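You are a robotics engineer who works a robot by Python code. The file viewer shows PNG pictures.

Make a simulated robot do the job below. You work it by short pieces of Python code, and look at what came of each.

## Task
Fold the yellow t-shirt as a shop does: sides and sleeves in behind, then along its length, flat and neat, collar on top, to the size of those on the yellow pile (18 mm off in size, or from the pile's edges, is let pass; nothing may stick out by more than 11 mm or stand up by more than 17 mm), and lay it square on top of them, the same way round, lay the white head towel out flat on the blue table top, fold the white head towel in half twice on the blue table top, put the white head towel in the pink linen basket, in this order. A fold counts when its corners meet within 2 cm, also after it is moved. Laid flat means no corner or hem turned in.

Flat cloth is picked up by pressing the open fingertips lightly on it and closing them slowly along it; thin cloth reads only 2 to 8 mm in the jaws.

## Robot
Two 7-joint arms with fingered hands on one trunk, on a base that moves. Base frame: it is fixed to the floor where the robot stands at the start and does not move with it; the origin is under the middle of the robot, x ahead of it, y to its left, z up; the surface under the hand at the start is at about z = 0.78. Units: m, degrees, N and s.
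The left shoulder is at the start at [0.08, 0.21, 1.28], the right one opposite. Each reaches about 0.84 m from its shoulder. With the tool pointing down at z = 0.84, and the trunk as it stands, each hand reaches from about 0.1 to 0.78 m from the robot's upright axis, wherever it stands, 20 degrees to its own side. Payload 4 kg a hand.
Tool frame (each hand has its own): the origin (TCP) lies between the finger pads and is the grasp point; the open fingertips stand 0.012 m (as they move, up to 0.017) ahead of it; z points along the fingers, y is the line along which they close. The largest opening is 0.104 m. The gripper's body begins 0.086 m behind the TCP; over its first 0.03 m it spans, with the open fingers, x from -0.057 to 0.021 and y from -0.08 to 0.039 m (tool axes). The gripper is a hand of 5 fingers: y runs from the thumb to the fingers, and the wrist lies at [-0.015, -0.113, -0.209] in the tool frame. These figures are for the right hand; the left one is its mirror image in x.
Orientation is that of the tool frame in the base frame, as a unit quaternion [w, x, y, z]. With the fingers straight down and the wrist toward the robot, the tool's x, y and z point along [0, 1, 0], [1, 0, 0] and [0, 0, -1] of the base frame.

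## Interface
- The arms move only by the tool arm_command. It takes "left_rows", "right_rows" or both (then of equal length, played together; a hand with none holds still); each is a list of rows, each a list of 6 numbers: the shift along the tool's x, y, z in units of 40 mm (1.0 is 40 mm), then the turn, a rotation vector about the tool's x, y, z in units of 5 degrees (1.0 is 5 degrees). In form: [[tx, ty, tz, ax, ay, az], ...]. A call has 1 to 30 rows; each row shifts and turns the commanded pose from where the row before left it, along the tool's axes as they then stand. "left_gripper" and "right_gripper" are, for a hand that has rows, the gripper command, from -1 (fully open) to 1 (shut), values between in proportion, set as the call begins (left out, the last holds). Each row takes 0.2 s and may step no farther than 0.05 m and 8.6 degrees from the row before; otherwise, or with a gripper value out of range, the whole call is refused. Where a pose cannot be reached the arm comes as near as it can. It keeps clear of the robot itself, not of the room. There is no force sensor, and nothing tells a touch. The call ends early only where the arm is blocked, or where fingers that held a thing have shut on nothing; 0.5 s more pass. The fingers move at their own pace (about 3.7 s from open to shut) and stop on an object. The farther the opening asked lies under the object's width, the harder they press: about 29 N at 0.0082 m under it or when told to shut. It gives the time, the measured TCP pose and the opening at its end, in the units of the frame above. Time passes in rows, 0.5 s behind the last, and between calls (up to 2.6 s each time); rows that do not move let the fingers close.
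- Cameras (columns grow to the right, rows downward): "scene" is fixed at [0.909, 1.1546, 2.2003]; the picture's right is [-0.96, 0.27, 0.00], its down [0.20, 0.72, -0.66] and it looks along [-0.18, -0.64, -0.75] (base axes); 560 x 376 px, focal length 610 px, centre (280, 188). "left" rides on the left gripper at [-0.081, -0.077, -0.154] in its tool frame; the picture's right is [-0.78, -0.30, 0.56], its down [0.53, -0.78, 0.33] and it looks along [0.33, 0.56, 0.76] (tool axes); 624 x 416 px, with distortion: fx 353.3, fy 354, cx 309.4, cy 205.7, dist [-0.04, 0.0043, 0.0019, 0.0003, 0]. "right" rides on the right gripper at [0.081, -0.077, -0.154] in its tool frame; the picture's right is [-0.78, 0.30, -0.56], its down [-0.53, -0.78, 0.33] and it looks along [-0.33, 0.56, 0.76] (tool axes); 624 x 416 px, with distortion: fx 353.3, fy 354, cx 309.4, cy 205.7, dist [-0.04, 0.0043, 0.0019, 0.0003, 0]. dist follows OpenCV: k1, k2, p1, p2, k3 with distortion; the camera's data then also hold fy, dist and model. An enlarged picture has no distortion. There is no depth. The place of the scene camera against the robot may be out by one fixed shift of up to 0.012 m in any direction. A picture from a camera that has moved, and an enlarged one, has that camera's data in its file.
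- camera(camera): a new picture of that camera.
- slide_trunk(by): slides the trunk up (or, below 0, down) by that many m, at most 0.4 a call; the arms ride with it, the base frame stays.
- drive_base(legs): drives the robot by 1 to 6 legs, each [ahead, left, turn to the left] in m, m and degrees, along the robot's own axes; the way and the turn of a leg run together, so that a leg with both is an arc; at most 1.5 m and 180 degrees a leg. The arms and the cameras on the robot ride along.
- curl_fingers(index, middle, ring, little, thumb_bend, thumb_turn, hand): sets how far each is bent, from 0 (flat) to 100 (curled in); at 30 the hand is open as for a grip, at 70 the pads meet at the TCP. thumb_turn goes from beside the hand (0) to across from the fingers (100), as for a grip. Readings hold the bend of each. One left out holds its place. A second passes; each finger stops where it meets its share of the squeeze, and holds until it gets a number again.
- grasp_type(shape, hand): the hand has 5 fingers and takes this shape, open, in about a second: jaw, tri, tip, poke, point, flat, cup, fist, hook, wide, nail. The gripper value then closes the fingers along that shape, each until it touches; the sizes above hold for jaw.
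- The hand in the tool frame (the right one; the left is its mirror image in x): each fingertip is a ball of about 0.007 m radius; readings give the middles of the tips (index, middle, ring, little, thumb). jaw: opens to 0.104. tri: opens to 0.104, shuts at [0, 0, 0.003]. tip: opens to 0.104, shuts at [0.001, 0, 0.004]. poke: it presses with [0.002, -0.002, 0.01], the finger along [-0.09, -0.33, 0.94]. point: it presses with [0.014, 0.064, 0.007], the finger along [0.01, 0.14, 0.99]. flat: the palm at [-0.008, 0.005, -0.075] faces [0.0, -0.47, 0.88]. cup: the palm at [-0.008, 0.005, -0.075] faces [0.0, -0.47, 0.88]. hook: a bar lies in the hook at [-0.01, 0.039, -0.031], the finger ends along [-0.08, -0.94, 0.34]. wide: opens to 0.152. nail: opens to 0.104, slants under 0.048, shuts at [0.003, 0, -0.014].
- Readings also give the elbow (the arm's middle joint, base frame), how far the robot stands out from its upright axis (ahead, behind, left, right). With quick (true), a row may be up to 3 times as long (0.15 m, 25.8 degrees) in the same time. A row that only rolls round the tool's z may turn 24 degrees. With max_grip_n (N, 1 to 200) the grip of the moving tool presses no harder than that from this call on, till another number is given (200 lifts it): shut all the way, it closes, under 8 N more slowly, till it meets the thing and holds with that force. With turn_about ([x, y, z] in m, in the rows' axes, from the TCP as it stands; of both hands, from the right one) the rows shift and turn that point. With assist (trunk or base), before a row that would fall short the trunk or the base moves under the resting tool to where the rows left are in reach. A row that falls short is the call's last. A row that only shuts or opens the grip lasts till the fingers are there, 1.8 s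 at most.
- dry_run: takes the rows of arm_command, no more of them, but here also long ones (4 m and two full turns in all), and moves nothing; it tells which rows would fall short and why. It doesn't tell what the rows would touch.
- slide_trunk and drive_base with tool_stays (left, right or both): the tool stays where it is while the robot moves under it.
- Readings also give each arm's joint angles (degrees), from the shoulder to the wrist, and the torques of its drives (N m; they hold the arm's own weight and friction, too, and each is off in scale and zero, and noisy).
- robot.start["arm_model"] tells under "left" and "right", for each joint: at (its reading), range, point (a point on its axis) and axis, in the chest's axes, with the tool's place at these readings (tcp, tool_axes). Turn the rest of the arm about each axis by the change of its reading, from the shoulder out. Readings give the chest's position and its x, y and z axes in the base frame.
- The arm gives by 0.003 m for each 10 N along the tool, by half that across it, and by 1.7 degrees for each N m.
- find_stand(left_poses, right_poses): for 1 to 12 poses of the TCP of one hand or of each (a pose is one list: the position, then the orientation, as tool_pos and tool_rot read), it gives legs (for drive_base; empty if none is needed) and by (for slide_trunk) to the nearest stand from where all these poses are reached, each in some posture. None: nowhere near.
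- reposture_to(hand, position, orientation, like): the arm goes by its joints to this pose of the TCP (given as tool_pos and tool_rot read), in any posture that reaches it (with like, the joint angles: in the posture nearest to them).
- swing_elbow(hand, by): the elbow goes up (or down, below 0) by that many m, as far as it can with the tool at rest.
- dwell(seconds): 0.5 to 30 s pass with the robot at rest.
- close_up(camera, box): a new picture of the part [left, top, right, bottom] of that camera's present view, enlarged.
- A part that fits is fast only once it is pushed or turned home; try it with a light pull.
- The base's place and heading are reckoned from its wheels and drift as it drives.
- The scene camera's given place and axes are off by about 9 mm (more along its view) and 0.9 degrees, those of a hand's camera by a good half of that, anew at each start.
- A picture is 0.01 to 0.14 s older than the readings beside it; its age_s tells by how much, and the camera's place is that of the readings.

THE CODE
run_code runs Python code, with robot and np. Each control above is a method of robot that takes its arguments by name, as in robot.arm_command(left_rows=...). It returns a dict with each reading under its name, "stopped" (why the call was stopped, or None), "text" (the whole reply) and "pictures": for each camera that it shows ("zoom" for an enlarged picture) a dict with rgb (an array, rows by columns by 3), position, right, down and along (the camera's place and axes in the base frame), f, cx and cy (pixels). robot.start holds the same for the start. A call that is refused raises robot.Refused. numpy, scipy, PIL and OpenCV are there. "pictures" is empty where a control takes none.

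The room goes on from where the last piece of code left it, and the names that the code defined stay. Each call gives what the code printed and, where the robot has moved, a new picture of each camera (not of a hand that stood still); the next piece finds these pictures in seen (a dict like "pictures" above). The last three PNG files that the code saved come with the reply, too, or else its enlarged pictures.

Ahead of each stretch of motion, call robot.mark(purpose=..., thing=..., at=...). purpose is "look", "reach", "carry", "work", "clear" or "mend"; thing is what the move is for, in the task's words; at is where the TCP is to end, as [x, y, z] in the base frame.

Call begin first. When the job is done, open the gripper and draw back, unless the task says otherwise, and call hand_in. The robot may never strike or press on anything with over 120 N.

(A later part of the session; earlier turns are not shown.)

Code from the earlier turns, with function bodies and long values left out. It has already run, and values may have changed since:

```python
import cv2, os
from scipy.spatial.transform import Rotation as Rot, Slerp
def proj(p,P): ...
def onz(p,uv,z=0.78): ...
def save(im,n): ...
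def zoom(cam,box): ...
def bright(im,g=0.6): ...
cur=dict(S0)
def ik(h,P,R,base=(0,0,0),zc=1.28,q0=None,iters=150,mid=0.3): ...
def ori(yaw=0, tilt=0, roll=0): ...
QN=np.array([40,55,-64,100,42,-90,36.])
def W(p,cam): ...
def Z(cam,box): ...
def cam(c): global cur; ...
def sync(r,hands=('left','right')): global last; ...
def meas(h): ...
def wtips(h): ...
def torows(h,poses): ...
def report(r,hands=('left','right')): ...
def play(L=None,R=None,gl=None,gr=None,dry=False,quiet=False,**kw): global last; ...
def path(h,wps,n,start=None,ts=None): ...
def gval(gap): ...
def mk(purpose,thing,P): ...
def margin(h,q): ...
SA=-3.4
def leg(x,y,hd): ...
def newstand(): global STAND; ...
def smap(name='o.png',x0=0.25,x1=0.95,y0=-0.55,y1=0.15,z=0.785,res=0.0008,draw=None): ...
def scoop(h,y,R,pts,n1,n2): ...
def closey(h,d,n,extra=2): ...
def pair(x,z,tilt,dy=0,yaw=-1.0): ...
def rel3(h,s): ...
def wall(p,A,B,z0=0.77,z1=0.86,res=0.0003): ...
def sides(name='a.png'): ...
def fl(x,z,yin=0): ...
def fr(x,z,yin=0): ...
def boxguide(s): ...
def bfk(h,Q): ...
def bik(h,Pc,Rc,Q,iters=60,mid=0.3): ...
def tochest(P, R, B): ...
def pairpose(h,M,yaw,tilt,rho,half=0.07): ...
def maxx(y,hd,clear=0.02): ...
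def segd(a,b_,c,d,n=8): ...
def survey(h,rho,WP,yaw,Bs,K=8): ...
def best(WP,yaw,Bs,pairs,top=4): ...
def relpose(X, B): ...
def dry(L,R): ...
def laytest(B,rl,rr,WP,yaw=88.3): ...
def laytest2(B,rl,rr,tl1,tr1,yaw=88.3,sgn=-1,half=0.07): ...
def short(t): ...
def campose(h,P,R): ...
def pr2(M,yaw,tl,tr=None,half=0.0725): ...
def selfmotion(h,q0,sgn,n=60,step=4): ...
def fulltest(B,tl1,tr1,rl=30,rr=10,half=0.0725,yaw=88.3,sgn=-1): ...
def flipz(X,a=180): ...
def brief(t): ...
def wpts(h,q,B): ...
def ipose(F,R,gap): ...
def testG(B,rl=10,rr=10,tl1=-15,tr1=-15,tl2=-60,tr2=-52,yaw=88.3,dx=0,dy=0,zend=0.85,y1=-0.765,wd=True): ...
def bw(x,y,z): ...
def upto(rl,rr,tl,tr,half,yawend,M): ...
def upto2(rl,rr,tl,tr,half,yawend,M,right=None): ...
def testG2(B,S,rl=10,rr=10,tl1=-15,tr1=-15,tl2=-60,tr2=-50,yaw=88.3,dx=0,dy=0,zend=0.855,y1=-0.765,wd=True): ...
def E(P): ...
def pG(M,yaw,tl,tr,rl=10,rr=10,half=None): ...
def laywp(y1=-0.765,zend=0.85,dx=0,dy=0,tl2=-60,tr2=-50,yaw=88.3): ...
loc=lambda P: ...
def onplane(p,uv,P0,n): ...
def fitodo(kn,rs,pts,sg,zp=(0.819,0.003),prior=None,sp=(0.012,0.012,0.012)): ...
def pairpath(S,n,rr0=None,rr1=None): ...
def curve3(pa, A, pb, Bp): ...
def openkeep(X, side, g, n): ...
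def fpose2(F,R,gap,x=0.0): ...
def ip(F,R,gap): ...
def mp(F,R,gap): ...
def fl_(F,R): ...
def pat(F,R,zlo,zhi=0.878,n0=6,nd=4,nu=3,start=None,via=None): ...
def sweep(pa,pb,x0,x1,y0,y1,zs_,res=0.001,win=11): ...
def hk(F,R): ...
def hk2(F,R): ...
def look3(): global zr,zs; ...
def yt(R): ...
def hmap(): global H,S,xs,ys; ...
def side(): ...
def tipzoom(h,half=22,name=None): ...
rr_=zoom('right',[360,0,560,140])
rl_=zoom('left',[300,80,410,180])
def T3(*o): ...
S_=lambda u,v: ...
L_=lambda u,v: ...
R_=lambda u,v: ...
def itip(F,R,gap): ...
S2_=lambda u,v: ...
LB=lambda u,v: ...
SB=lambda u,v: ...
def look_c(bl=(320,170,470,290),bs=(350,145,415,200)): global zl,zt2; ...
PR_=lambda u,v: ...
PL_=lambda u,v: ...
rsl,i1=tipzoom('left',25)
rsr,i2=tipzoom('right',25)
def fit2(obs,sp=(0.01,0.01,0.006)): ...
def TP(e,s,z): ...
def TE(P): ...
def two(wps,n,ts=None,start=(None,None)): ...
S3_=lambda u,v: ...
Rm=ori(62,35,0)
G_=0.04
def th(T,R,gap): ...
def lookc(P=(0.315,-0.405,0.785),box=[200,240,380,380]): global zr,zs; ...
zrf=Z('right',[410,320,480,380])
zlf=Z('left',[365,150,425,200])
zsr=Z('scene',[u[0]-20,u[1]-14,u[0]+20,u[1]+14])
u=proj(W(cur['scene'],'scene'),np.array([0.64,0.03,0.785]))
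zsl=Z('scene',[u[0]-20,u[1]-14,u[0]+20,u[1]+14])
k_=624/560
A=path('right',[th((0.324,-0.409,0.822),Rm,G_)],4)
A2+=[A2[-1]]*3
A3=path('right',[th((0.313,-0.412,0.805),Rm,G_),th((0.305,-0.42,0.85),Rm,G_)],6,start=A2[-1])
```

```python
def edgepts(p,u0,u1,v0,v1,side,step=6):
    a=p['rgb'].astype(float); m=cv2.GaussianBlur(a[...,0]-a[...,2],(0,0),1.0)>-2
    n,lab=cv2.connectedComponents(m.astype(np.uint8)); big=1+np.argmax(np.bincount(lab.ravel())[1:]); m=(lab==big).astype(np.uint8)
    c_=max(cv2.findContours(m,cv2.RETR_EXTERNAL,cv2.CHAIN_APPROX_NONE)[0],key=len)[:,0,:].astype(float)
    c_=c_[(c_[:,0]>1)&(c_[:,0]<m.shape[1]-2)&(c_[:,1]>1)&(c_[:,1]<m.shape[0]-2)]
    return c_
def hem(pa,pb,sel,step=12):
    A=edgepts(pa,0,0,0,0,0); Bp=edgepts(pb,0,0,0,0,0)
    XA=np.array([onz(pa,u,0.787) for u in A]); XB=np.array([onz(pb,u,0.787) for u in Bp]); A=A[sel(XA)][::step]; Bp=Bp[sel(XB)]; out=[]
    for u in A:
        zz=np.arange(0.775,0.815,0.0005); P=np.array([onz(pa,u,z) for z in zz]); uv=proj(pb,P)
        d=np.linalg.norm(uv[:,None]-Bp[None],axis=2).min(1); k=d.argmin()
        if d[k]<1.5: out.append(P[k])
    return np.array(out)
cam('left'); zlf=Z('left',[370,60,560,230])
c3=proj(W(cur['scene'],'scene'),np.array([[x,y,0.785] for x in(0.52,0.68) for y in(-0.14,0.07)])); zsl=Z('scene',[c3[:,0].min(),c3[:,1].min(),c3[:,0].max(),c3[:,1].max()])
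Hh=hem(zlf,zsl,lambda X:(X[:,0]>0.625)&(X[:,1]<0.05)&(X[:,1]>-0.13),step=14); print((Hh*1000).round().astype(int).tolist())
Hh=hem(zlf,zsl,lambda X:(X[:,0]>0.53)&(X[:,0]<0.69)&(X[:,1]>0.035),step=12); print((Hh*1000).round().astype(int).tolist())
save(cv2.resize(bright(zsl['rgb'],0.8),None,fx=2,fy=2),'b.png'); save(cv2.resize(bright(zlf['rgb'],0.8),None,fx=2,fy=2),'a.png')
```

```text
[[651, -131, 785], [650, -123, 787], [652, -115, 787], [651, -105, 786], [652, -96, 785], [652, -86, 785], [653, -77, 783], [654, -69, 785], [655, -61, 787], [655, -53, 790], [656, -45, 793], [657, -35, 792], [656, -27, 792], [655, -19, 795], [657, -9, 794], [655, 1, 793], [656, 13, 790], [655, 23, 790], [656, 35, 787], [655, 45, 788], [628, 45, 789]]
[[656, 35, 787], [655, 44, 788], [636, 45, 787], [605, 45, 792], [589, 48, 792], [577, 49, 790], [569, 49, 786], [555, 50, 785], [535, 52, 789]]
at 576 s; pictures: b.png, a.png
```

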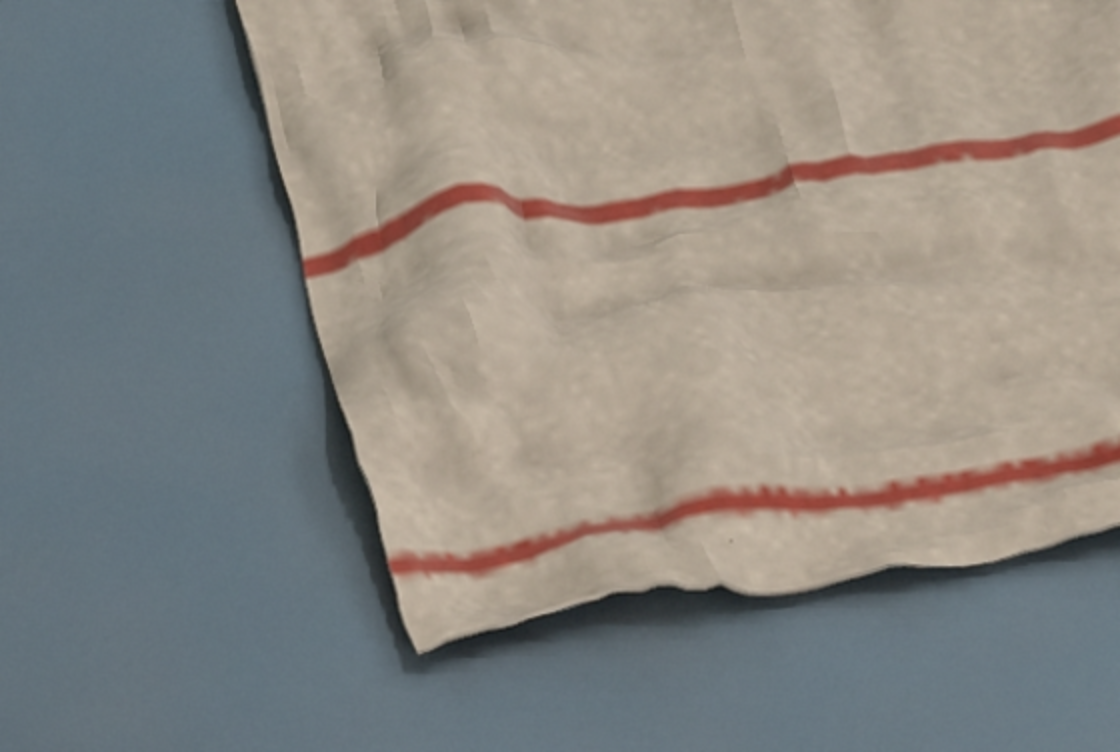

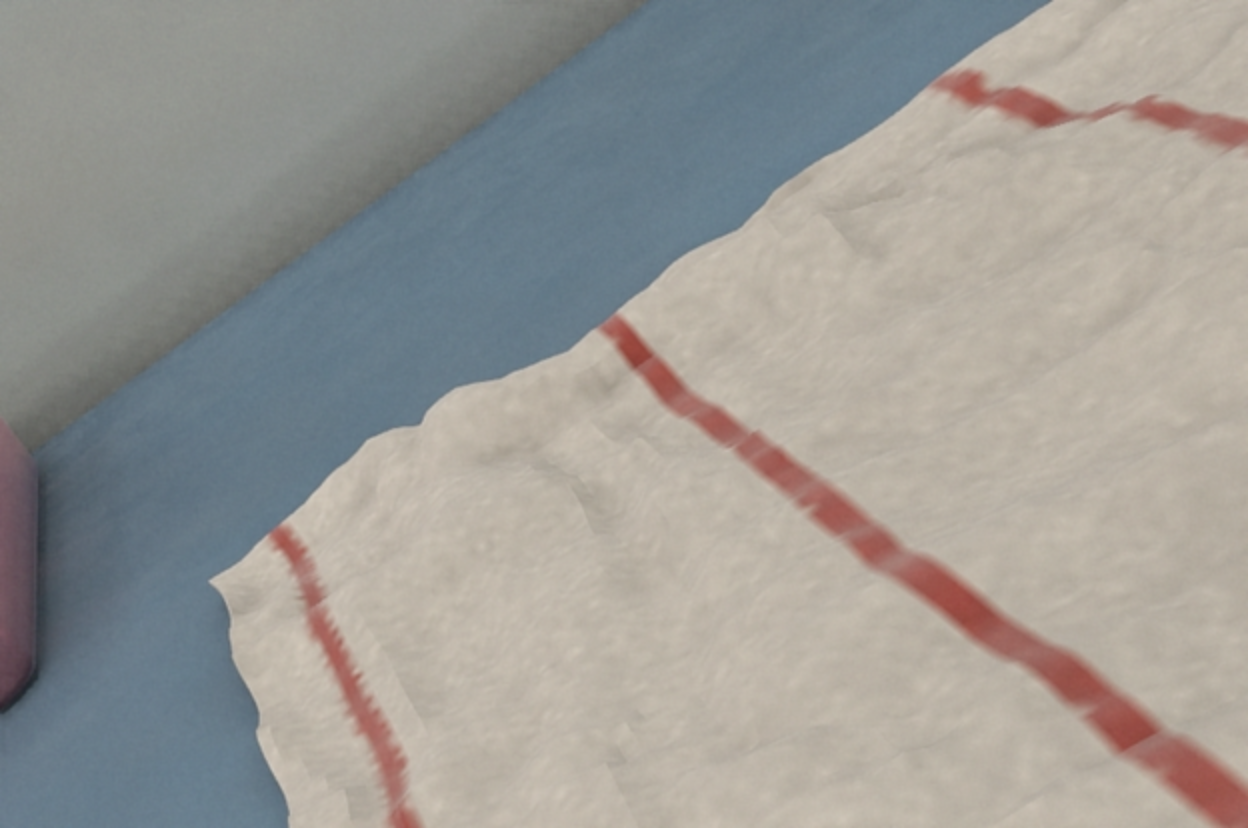

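```python
def basew(e,s,hd=SA):
    P=TP(e,s,0); return (P[0],P[1],hd)
def foldposes(h,t0=-30,t1=42,yw0=0,yw1=25):
    sg=1 if h=='left' else -1; s0=0.215*sg-0.0; out=[]
    for e,z,f in[(0.44,0.86,0),(0.44,0.80,0),(0.39,0.80,0),(0.33,0.90,0.2),(0.24,0.95,0.5),(0.15,0.90,0.8),(0.08,0.81,1),(0.03,0.81,1)]:
        out.append((TP(e,s0,z),ori(SA-sg*(yw0+(yw1-yw0)*f),t0+(t1-t0)*f,0)))
    return out
def follow(h,poses,B,zc,q0):
    q=np.array(q0,float); res=[]
    for P,R in poses:
        q,e,ea,el=ik(h,P,R,B,zc,q,iters=80); res.append((round(margin(h,q)[0]),round(e*1000),round(el[2],2)))
    return res,q
QNL=np.array(QN)*np.array([1,1,1,1,1,1,1])
for eb in(-0.12,-0.16,-0.20):
  for zc in(1.15,1.22,1.28):
    res,q=follow('right',foldposes('right'),basew(eb,0),zc,QN); print(eb,zc,res,q.round())
```

```text
-0.12 1.15 [(33, 0, np.float64(1.11)), (38, 0, np.float64(1.07)), (37, 0, np.float64(1.07)), (39, 0, np.float64(1.12)), (6, 0, np.float64(1.07)), (1, 81, np.float64(1.23)), (1, 207, np.float64(1.13)), (1, 242, np.float64(1.15))] [ 106.   86. -146.  122. -163.  -67.  158.]
-0.12 1.22 [(35, 0, np.float64(1.11)), (42, 0, np.float64(1.08)), (40, 0, np.float64(1.07)), (40, 0, np.float64(1.12)), (9, 0, np.float64(1.21)), (1, 130, np.float64(1.22)), (1, 249, np.float64(1.15)), (1, 274, np.float64(1.16))] [ 106.   75. -146.  112. -163.  -65.  158.]
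-0.12 1.28 [(39, 0, np.float64(1.13)), (40, 0, np.float64(1.11)), (43, 0, np.float64(1.09)), (39, 0, np.float64(1.1)), (16, 0, np.float64(1.22)), (1, 166, np.float64(1.23)), (1, 268, np.float64(1.17)), (1, 305, np.float64(1.18))] [ 106.   67. -146.  102. -159.  -65.  159.]
-0.16 1.15 [(32, 0, np.float64(1.1)), (38, 0, np.float64(1.07)), (37, 0, np.float64(1.07)), (39, 0, np.float64(1.12)), (14, 0, np.float64(1.08)), (1, 16, np.float64(1.21)), (1, 185, np.float64(1.12)), (1, 210, np.float64(1.13))] [ 106.   83. -146.  122. -161.  -57.  162.]
-0.16 1.22 [(36, 0, np.float64(1.11)), (33, 0, np.float64(1.09)), (41, 0, np.float64(1.08)), (40, 0, np.float64(1.12)), (16, 0, np.float64(1.15)), (1, 63, np.float64(1.2)), (1, 213, np.float64(1.14)), (1, 255, np.float64(1.15))] [ 106.   74. -146.  113. -155.  -58.  159.]
-0.16 1.28 [(33, 0, np.float64(1.14)), (19, 0, np.float64(1.13)), (44, 0, np.float64(1.1)), (40, 0, np.float64(1.1)), (22, 0, np.float64(1.19)), (1, 99, np.float64(1.21)), (1, 225, np.float64(1.16)), (1, 277, np.float64(1.17))] [ 106.   66. -146.  101. -152.  -59.  161.]
-0.2 1.15 [(26, 0, np.float64(1.09)), (21, 0, np.float64(1.07)), (37, 0, np.float64(1.06)), (39, 0, np.float64(1.11)), (22, 0, np.float64(1.08)), (7, 0, np.float64(1.19)), (1, 142, np.float64(1.11)), (1, 192, np.float64(1.12))] [ 106.   82. -146.  123. -149.  -50.  161.]
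-0.2 1.22 [(19, 0, np.float64(1.12)), (2, 0, np.float64(1.11)), (38, 0, np.float64(1.08)), (40, 0, np.float64(1.11)), (24, 0, np.float64(1.08)), (1, 3, np.float64(1.17)), (1, 166, np.float64(1.12)), (1, 224, np.float64(1.14))] [ 106.   72. -146.  111. -146.  -51.  161.]
-0.2 1.28 [(2, 0, np.float64(1.17)), (1, 67, np.float64(1.16)), (25, 0, np.float64(1.11)), (40, 0, np.float64(1.1)), (24, 0, np.float64(1.12)), (1, 38, np.float64(1.18)), (1, 175, np.float64(1.14)), (1, 237, np.float64(1.16))] [ 106.   63. -146.   98. -147.  -53.  164.]
at 576 s; pictures: none, as the robot has not moved
```

```python
B=basew(-0.135,-0.012); lg=leg(*B); print(lg)
mk('reach','white head towel',[0.69,0.0,0.84])
r=robot.drive_base(legs=[lg]); sync(r); newstand(); report(r)
GS=0.03
def ix(F,R,gap): return (np.array(F)-R.apply([0,gap/2+0.0075,0.0038]),R)
RsL=ori(SA+4,-30,0); RsR=ori(SA-4,-30,0)
XL=ix((0.680,-0.004,0.825),RsL,GS); XR=ix((0.665,-0.402,0.825),RsR,GS)
L=path('left',[(np.array([0.57,0.04,0.915]),ori(SA,5,0)),XL],14); R=path('right',[(np.array([0.56,-0.40,0.905]),ori(SA+28,5,0)),XR],14)
ex=lambda X,h:path(h,[(X[0]+[0,0,-0.038],X[1]),(X[0]+[-0.04,0,-0.038],X[1])],4,start=X)
print(dry(L+ex(XL,'left'),R+ex(XR,'right'))[:600])
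```

```text
[0.16283389142644117, 0.005650349905178773, 0.15437294502621457]
t 579.0 stopped None base [0.0995, -0.1633, -3.4] chest z 1.2789
left [0.4631 0.0783 0.8954] err mm [0. 0. 0.] deg 0.0 gap 0.025 q [71, -40, -6, 114, 75, -63, -100] elb [ 0.11 -0.15  1.06]
right [ 0.4777 -0.4024  0.8686] err mm [0. 0. 0.] deg 0.0 gap 0.04 q [52, 5, -12, 81, 72, -103, -99] elb [ 0.17 -0.39  0.98]
every row is in reach
at 579 s; pictures: scene, right, left
```

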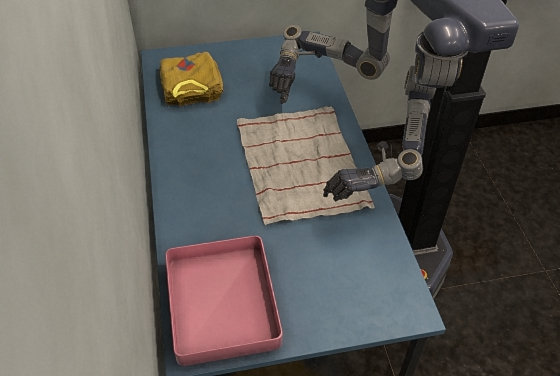

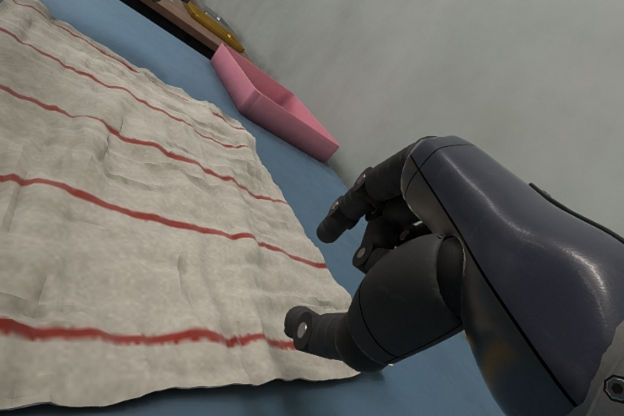

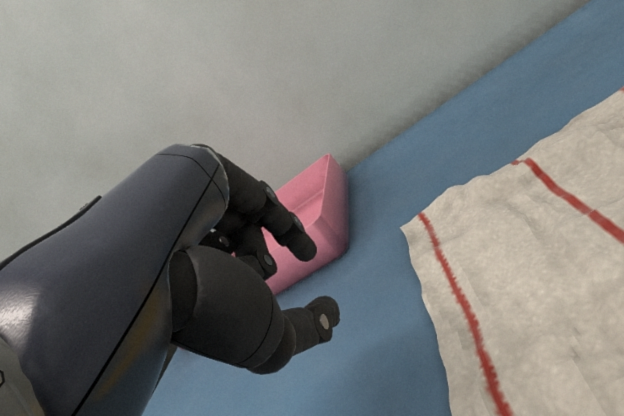

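```python
mk('reach','white head towel',XL[0]); r=play(L,R,gl=gval(GS),gr=gval(GS))
print(wtips('left').round(4),wtips('right').round(4))
cam('scene'); rsl,i1=tipzoom('left',18); rsr,i2=tipzoom('right',18)
save(cv2.resize(np.vstack([i1,i2]),None,fx=1.6,fy=1.6),'a.png')
rl_=zoom('left',[240,200,460,416]); rr_=zoom('right',[164,200,384,416])
save(cv2.resize(np.vstack([bright(rl_['rgb'],0.8),bright(rr_['rgb'],0.8)]),None,fx=1.6,fy=1.6),'b.png')
```

```text
Traceback (most recent call last):
  File "code290", line 1, in <module>
    mk('reach','white head towel',XL[0]); r=play(L,R,gl=gval(GS),gr=gval(GS))
                                            ~~~~^^^^^^^^^^^^^^^^^^^^^^^^^^^^^
  File "code10", line 55, in play
    r=robot.arm_command(**a,**kw); last=r
Refused: row 6 steps farther than a row can; nothing moved
at 579 s; pictures: scene
```

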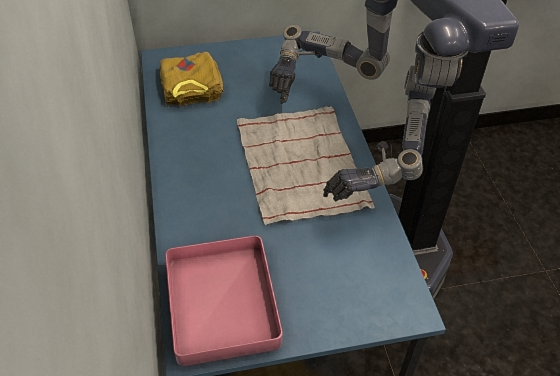

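```python
def maxstep(h,X):
    a=np.array(torows(h,X)[0]); return np.linalg.norm(a[:,:3],axis=1).max()*0.04,np.linalg.norm(a[:,3:],axis=1).max()*5
L=path('left',[(np.array([0.57,0.04,0.915]),ori(SA,5,0)),XL],18); R=path('right',[(np.array([0.56,-0.40,0.905]),ori(SA+28,5,0)),XR],18)
print(maxstep('left',L),maxstep('right',R))
r=play(L,R,gl=gval(GS),gr=gval(GS))
print(wtips('left').round(4),wtips('right').round(4))
cam('scene'); rsl,i1=tipzoom('left',18); rsr,i2=tipzoom('right',18)
save(cv2.resize(np.vstack([i1,i2]),None,fx=1.6,fy=1.6),'a.png')
rl_=zoom('left',[240,200,460,416]); rr_=zoom('right',[164,200,384,416])
save(cv2.resize(np.vstack([bright(rl_['rgb'],0.8),bright(rr_['rgb'],0.8)]),None,fx=1.6,fy=1.6),'b.png')
```

```text
(np.float64(0.016417909079144526), np.float64(4.898604931808205)) (np.float64(0.014085693088370481), np.float64(7.158169950168834))
t 583.2 stopped None base [0.0995, -0.1633, -3.4] chest z 1.2789
left [ 0.6622 -0.0044  0.8406] err mm [-0.2 -0.2  1.1] deg 0.3 gap 0.0324 q [25, 49, -56, 55, 36, -82, 22] elb [0.39 0.14 1.07]
right [ 0.6467 -0.3985  0.8408] err mm [-0.9  1.3  1.3] deg 0.3 gap 0.029 q [12, 43, -25, 53, 15, -86, 12] elb [ 0.35 -0.44  1.05]
[[ 0.679  -0.0046  0.826 ]
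 [ 0.683   0.0052  0.8829]
 [ 0.6831  0.0207  0.8921]
 [ 0.6847  0.0314  0.8984]
 [ 0.6409 -0.0047  0.8493]] [[ 0.6628 -0.4008  0.8267]
 [ 0.6657 -0.4099  0.8833]
 [ 0.6639 -0.4257  0.8918]
 [ 0.6658 -0.4382  0.8986]
 [ 0.6249 -0.3956  0.8492]]
left [[256.0, 256.0], [245.0, 152.0], [256.0, 171.0], [258.0, 185.0], [384.0, 177.0]] rad 24.3
right [[284.0, 320.0], [260.0, 171.0], [254.0, 118.0], [239.0, 79.0], [397.0, 259.0]] rad 21.1
at 583 s; pictures: scene, right, left, a.png, b.png
```

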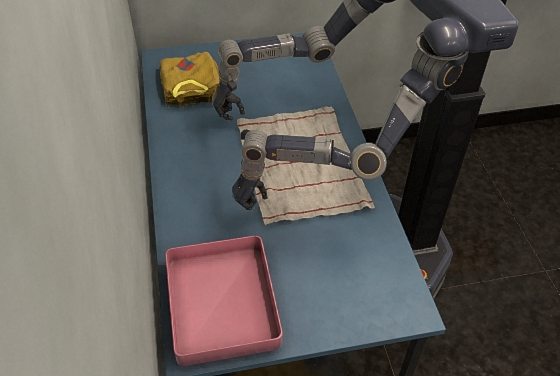

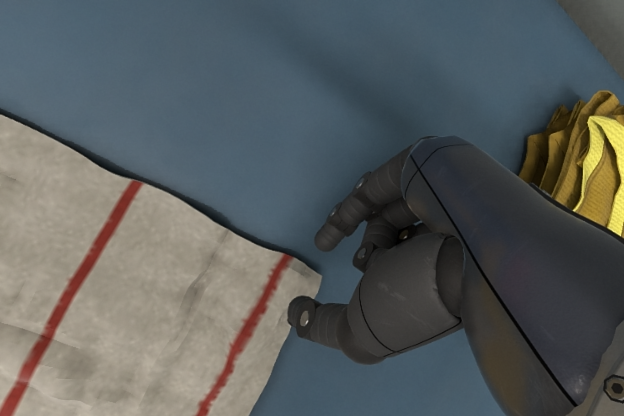

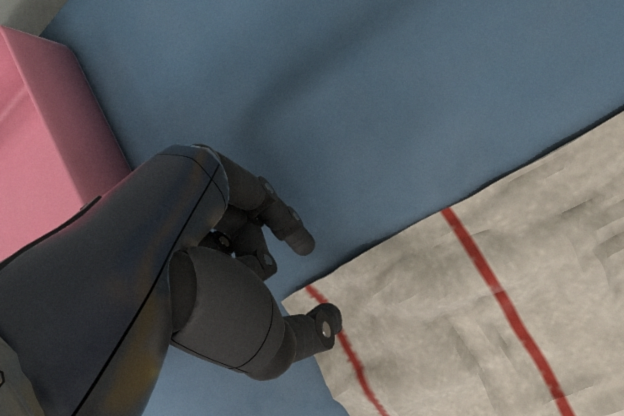

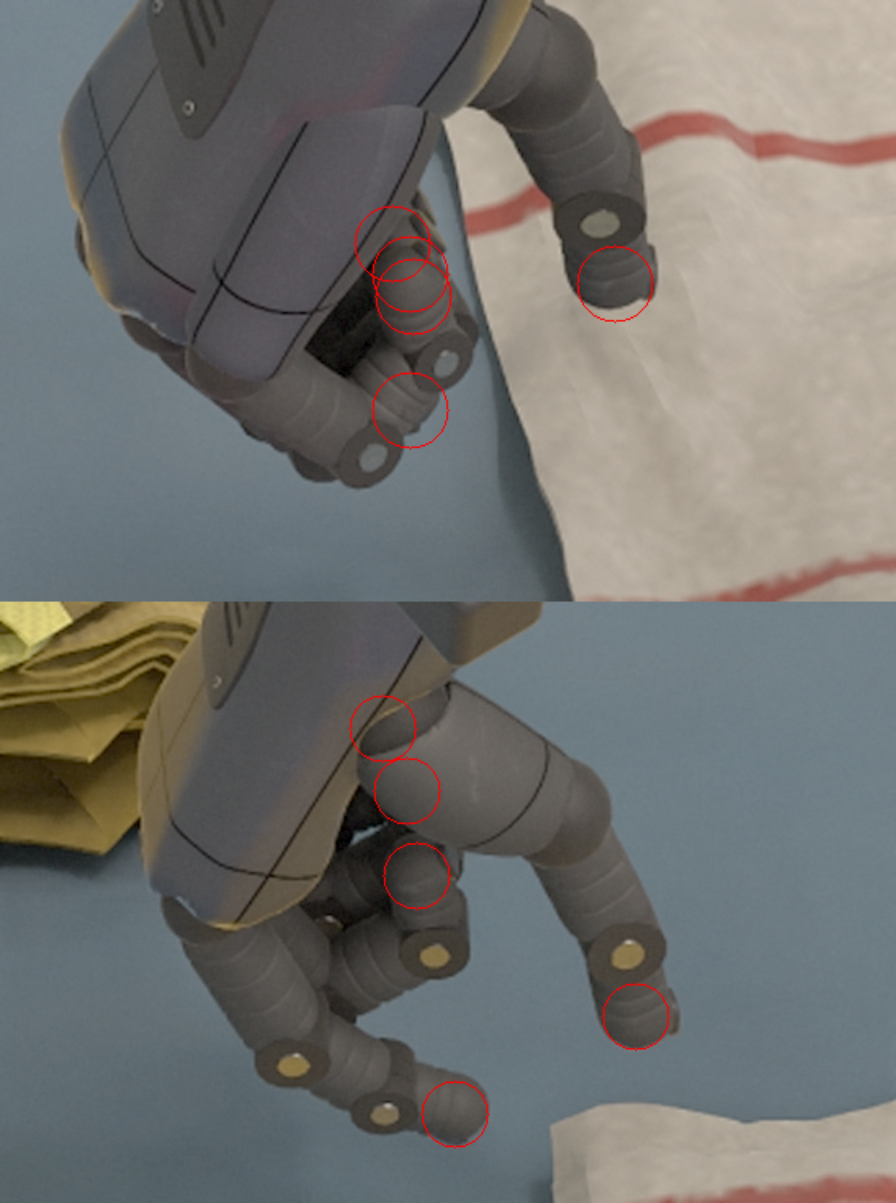

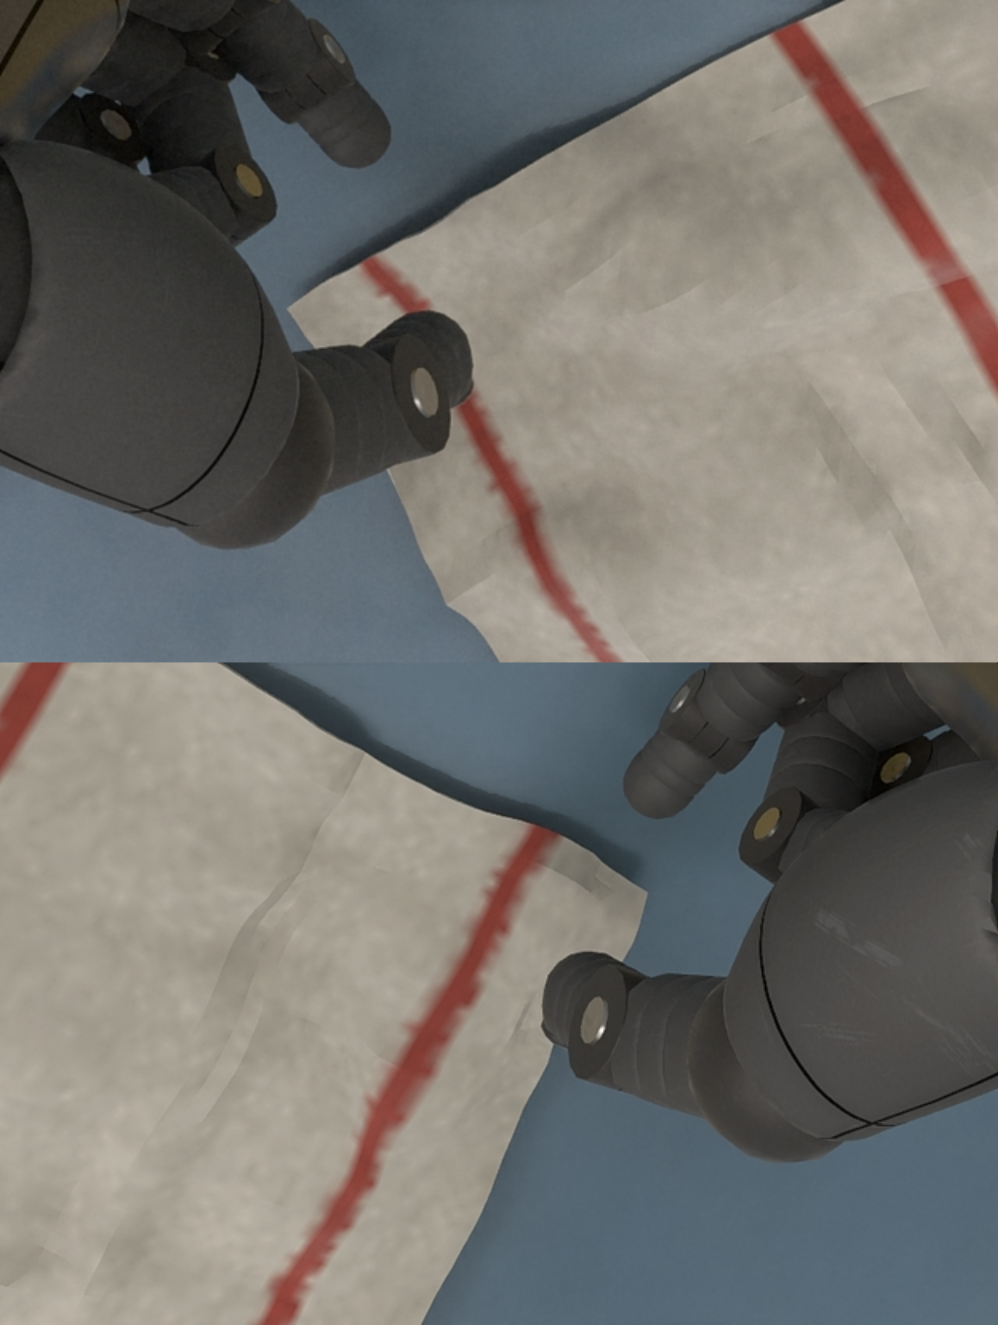

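```python
wl=W(rl_,'left'); wr=W(rr_,'right')
print('R stripe',T3((wr,(545/1.6,167/1.6)),(zsr,(283/k_,(680-414)/k_))),'R corner',T3((wr,(648/1.6,231/1.6)),(zsr,(270/k_,(586-414)/k_))))
print('L stripe',T3((wl,(368/1.6,259/1.6)),(zsl,(390/2,566/2))),'L corner',T3((wl,(287/1.6,308/1.6)),(zsl,(418/2,654/2))))
zf=Z('scene',[230,100,385,230]); im=bright(zf['rgb'],0.8); save(cv2.resize(im,None,fx=2.2,fy=2.2),'a.png')
```

```text
R stripe (array([ 0.6432, -0.3955,  0.7947]), array([1.1, 1.1])) R corner (array([ 0.6401, -0.4216,  0.8003]), array([0.8, 0.8]))
L stripe (array([0.6555, 0.0237, 0.793 ]), array([0.5, 0.5])) L corner (array([0.655 , 0.0496, 0.7906]), array([0.5, 0.5]))
at 583 s; pictures: a.png
```

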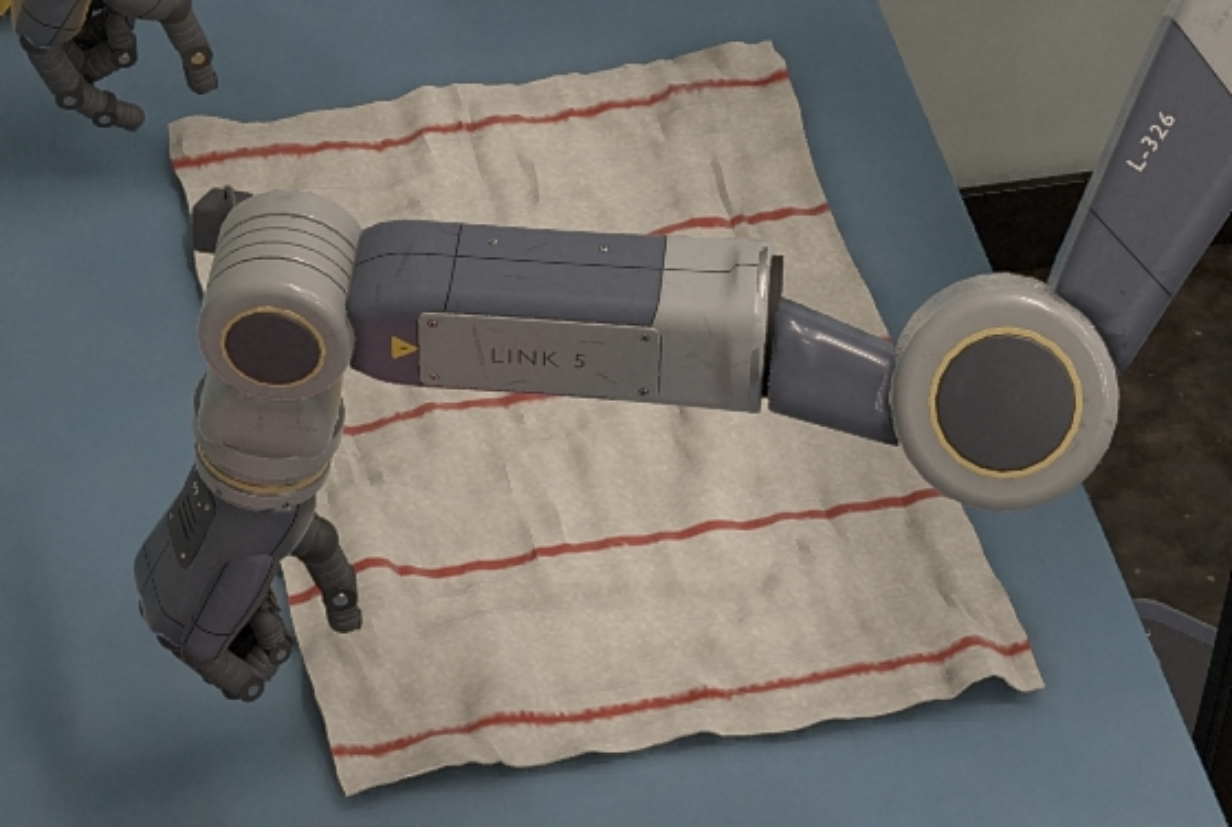

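```python
L=path('left',[ix((0.673,0.003,0.795),RsL,GS),ix((0.667,0.003,0.7862),RsL,GS)],5); L+=path('left',[ix((0.652,0.006,0.7860),RsL,GS),ix((0.641,0.019,0.7865),RsL,GS)],7,start=L[-1])
R=path('right',[ix((0.661,-0.401,0.795),RsR,GS),ix((0.655,-0.401,0.7862),RsR,GS)],5); R+=path('right',[ix((0.641,-0.400,0.7860),RsR,GS),ix((0.629,-0.399,0.7865),RsR,GS)],7,start=R[-1])
mk('reach','white head towel',L[-1][0]); r=play(L,R); print(wtips('left')[[0,4]].round(4),wtips('right')[[0,4]].round(4))
def both(boxl=[230,170,440,380],boxr=[184,170,394,380]):
    global wl,wr
    wl=Z('left',boxl); wr=Z('right',boxr); save(np.hstack([bright(wl['rgb'],0.75),bright(wr['rgb'],0.75)]),'b.png')
    ims=[]
    for h in('left','right'):
        u=proj(W(cur['scene'],'scene'),meas(h)[0]); p=Z('scene',[u[0]-24,u[1]-16,u[0]+24,u[1]+16]); ims.append(bright(p['rgb'],0.7)); globals()['zs'+h[0]]=p
    save(np.hstack(ims),'a.png')
both()
```

```text
t 586.0 stopped None base [0.0995, -0.1633, -3.4] chest z 1.2792
left [0.6228 0.0186 0.8019] err mm [-0.6 -0.2  0.9] deg 0.4 gap 0.0319 q [33, 41, -60, 62, 32, -79, 20] elb [0.34 0.15 1.05]
right [ 0.6114 -0.3965  0.8031] err mm [-0.2  0.2  2.1] deg 0.3 gap 0.0299 q [14, 34, -26, 59, 13, -83, 12] elb [ 0.31 -0.43  1.02]
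[[0.6397 0.0184 0.7873]
 [0.6015 0.0183 0.8106]] [[ 0.6287 -0.3988  0.7892]
 [ 0.5896 -0.3936  0.8115]]
at 586 s; pictures: scene, right, left, b.png, a.png
```

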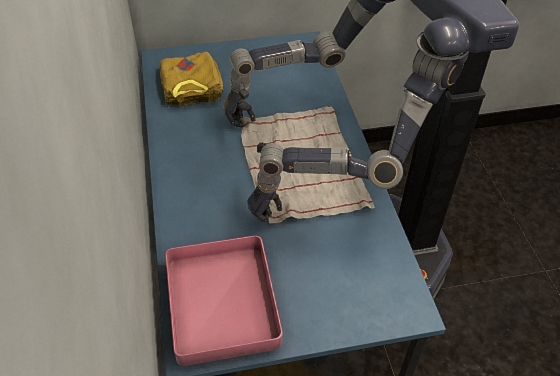

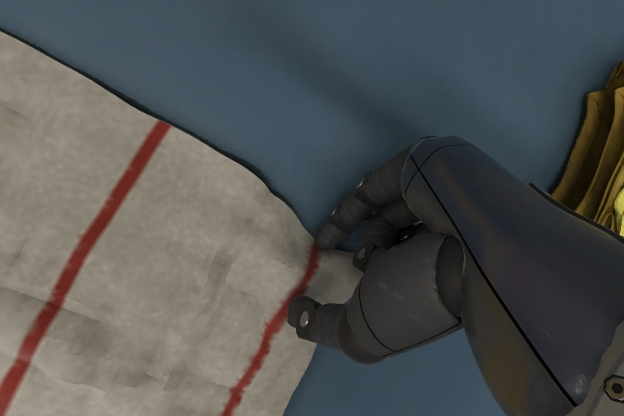

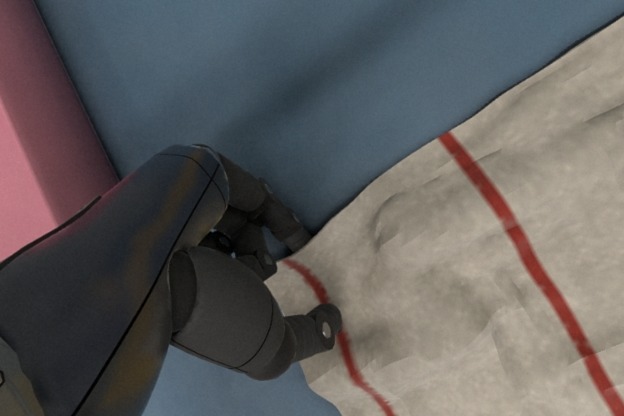

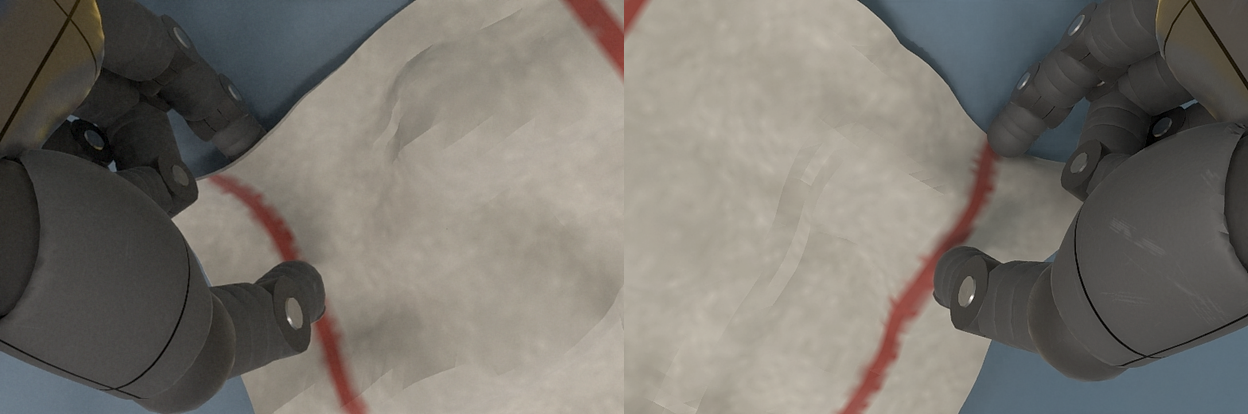

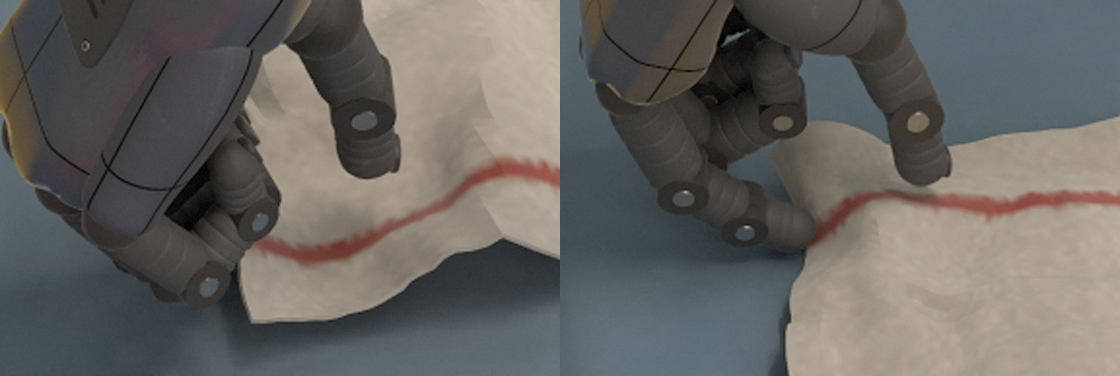

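```python
L=path('left',[ix((0.631,0.022,0.7862),RsL,GS)],6)
R=path('right',[ix((0.644,-0.400,0.7875),RsR,GS),ix((0.652,-0.404,0.792),RsR,GS),ix((0.662,-0.425,0.792),RsR,GS)],8)
mk('mend','white head towel',R[-1][0]); r=play(L,R); print(wtips('left')[[0,4]].round(4),wtips('right')[[0,4]].round(4)); both()
```

```text
t 588.1 stopped None base [0.0995, -0.1633, -3.4] chest z 1.2792
left [0.6141 0.0224 0.8023] err mm [0.7 0.6 1.6] deg 0.6 gap 0.0319 q [36, 39, -61, 65, 31, -80, 20] elb [0.33 0.15 1.04]
right [ 0.6447 -0.4219  0.808 ] err mm [0.2 0.9 1.5] deg 0.1 gap 0.0268 q [14, 42, -24, 48, 15, -80, 8] elb [ 0.34 -0.44  1.04]
[[0.631  0.0222 0.7878]
 [0.5927 0.0221 0.8109]] [[ 0.6626 -0.424   0.7921]
 [ 0.6229 -0.419   0.8165]]
at 588 s; pictures: scene, right, left, b.png, a.png
```

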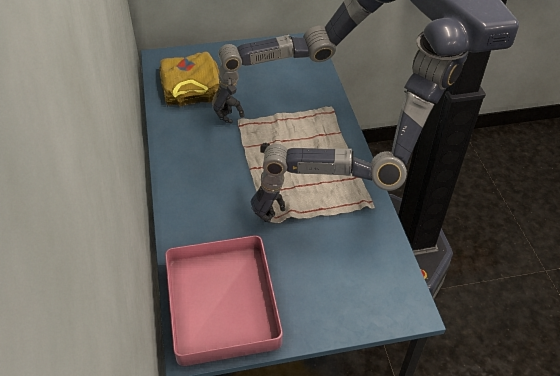

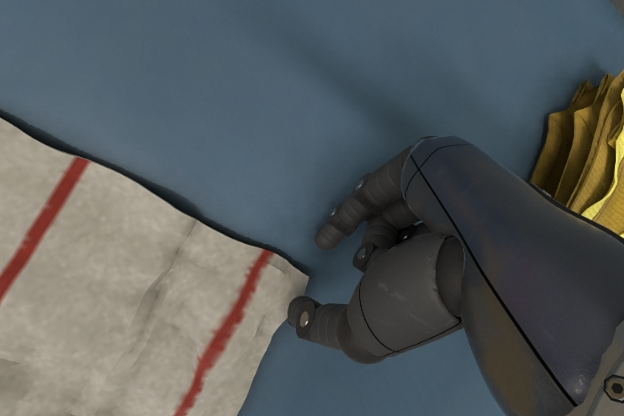

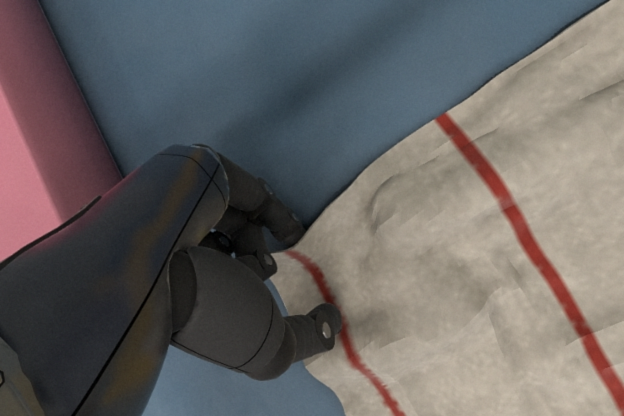

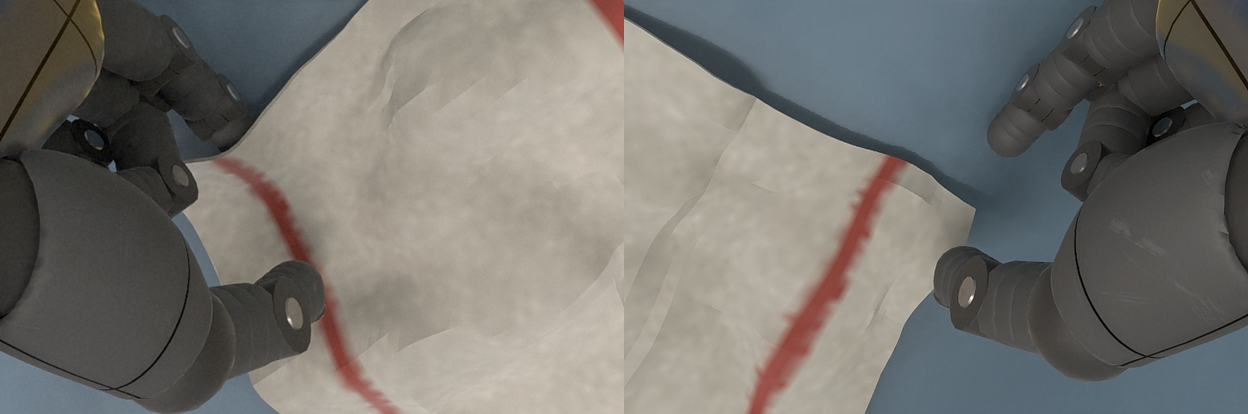

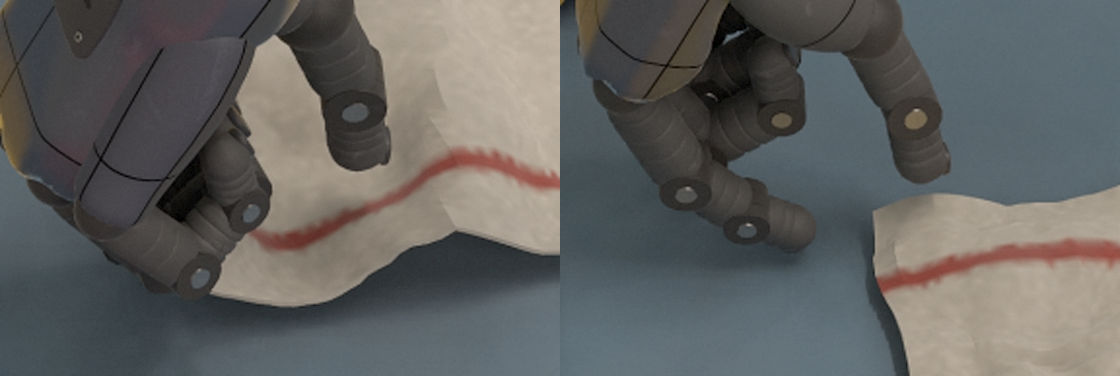

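```python
print('R corner',T3((wr,(351,209)),(zsr,(313,211))),'R stripe',T3((wr,(273,157)),(zsr,(320,287))))
print(curve3(wr,[np.array(u) for u in[(258,185),(240,215),(225,255),(200,295),(165,350)]],zsr,np.array([(320,287),(350,277),(380,267),(420,258),(470,252),(520,249),(558,252)])))
print(curve3(wr,[np.array(u) for u in[(348,228),(341,250)]],zsr,np.array([(313,211),(340,200),(380,193),(420,199),(450,206)])))
print('L stripe',curve3(wl,[np.array(u) for u in[(225,161),(250,175),(272,200),(288,235),(330,310),(338,350),(355,382)]],zsl,np.array([(250,230),(268,240),(285,242),(310,235),(350,218),(400,195),(430,170),(460,158),(490,162),(520,174),(556,182)])))
save(cv2.resize(bright(wl['rgb'],0.7),None,fx=2,fy=2),'b.png'); save(cv2.resize(bright(zsl['rgb'],0.7),None,fx=2,fy=2),'a.png')
```

```text
R corner (array([ 0.638 , -0.423 ,  0.7964]), array([1.1, 1.1])) R stripe (array([ 0.642 , -0.3969,  0.7898]), array([1.3, 1.3]))
[(array([ 0.6346, -0.3959,  0.7921]), 0.0), (array([ 0.6258, -0.3938,  0.7959]), 0.0), (array([ 0.6144, -0.3947,  0.7963]), 0.0001), (array([ 0.6022, -0.3929,  0.7976]), 0.0001), (array([ 0.5855, -0.3907,  0.7977]), 0.0001)]
[(array([ 0.6336, -0.4253,  0.7953]), 0.0001), (array([ 0.6273, -0.4255,  0.7967]), 0.0001)]
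L stripe [(array([0.628 , 0.0282, 0.797 ]), 0.0041), (array([0.624 , 0.0252, 0.7926]), 0.0009), (array([0.6152, 0.026 , 0.7865]), 0.0), (array([0.6044, 0.0266, 0.7884]), 0.0001), (array([0.5818, 0.0246, 0.795 ]), 0.0001), (array([0.5735, 0.0251, 0.8028]), 0.0), (array([0.5645, 0.0253, 0.8036]), 0.0)]
at 588 s; pictures: b.png, a.png
```

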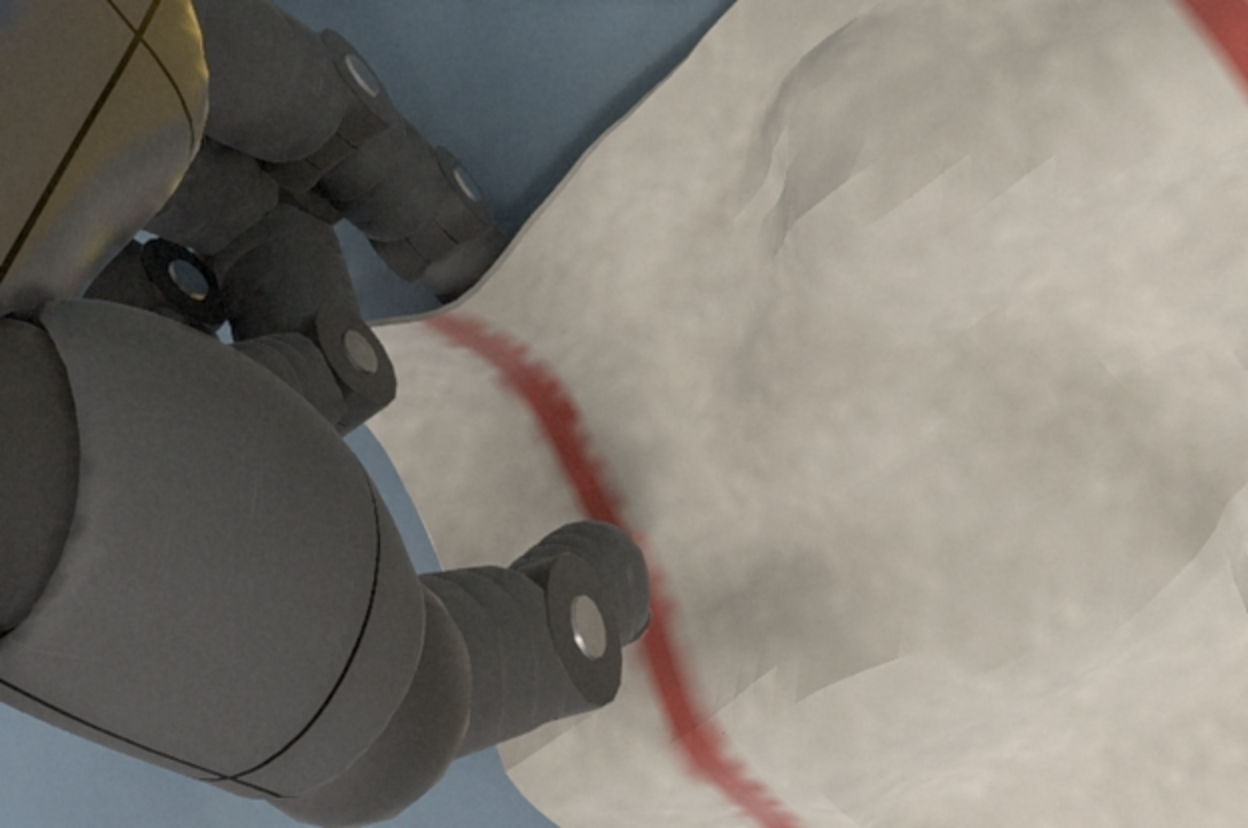

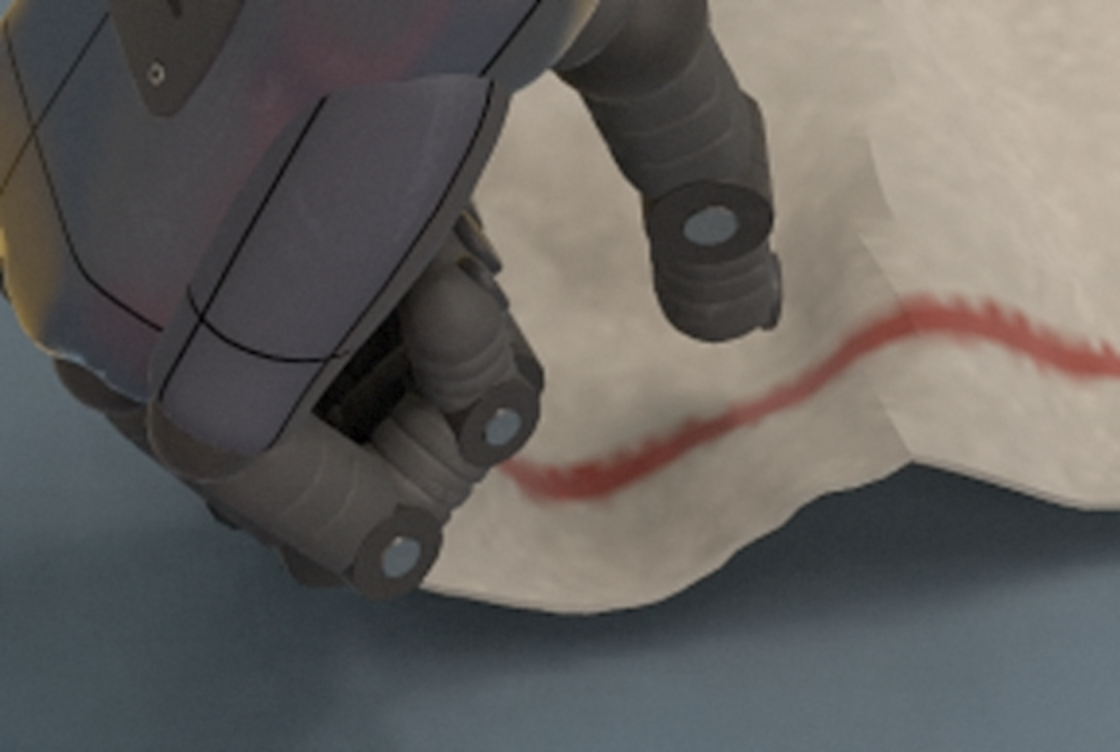

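```python
RsL2=ori(SA+4,-20,0); RsR2=ori(SA-42,-30,0)
def closeix(h,F,R0,R1,g0,n=7):
    S_=Slerp([0,1],Rot.concatenate([R0,R1])); out=[]
    for i in range(n):
        f=min(1,(i+1.5)/(g0/0.028/0.2)); out.append(ix(F,S_(min(1,(i+1)/4)),g0*(1-f)))
    return out
L=closeix('left',(0.631,0.022,0.7872),RsL,RsL2,GS,n=8)
R=path('right',[ix((0.655,-0.440,0.793),ori(SA-28,-30,0),GS),ix((0.644,-0.438,0.7858),RsR2,GS)],8); R+=path('right',[ix((0.619,-0.411,0.7855),RsR2,GS)],8,start=R[-1])
t_=dry(L+[L[-1]]*8,R); print(t_[:300],maxstep('right',R))
if brief(t_)=='OK':
    mk('reach','white head towel',R[-1][0]); r=play(L,R,gl=1.0); print(wtips('left')[[0,4]].round(4),wtips('right')[[0,4]].round(4)); both()
```

```text
every row is in reach (np.float64(0.006001230114564458), np.float64(6.5672983234091316))
t 591.6 stopped None base [0.0995, -0.1633, -3.4] chest z 1.2788
left [0.6249 0.0226 0.7944] err mm [-0.4  0.7  1.1] deg 0.2 gap 0.0 q [40, 34, -62, 70, 24, -72, 21] elb [0.3  0.15 1.02]
right [ 0.6072 -0.399   0.803 ] err mm [ 0.5 -0.5  3. ] deg 0.6 gap 0.0295 q [14, 31, -22, 63, 6, -87, 48] elb [ 0.3  -0.42  1.01]
[[0.628  0.017  0.7878]
 [0.6155 0.0212 0.7938]] [[ 0.6197 -0.4109  0.7888]
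 [ 0.5917 -0.3833  0.8114]]
at 592 s; pictures: scene, right, left, b.png, a.png
```

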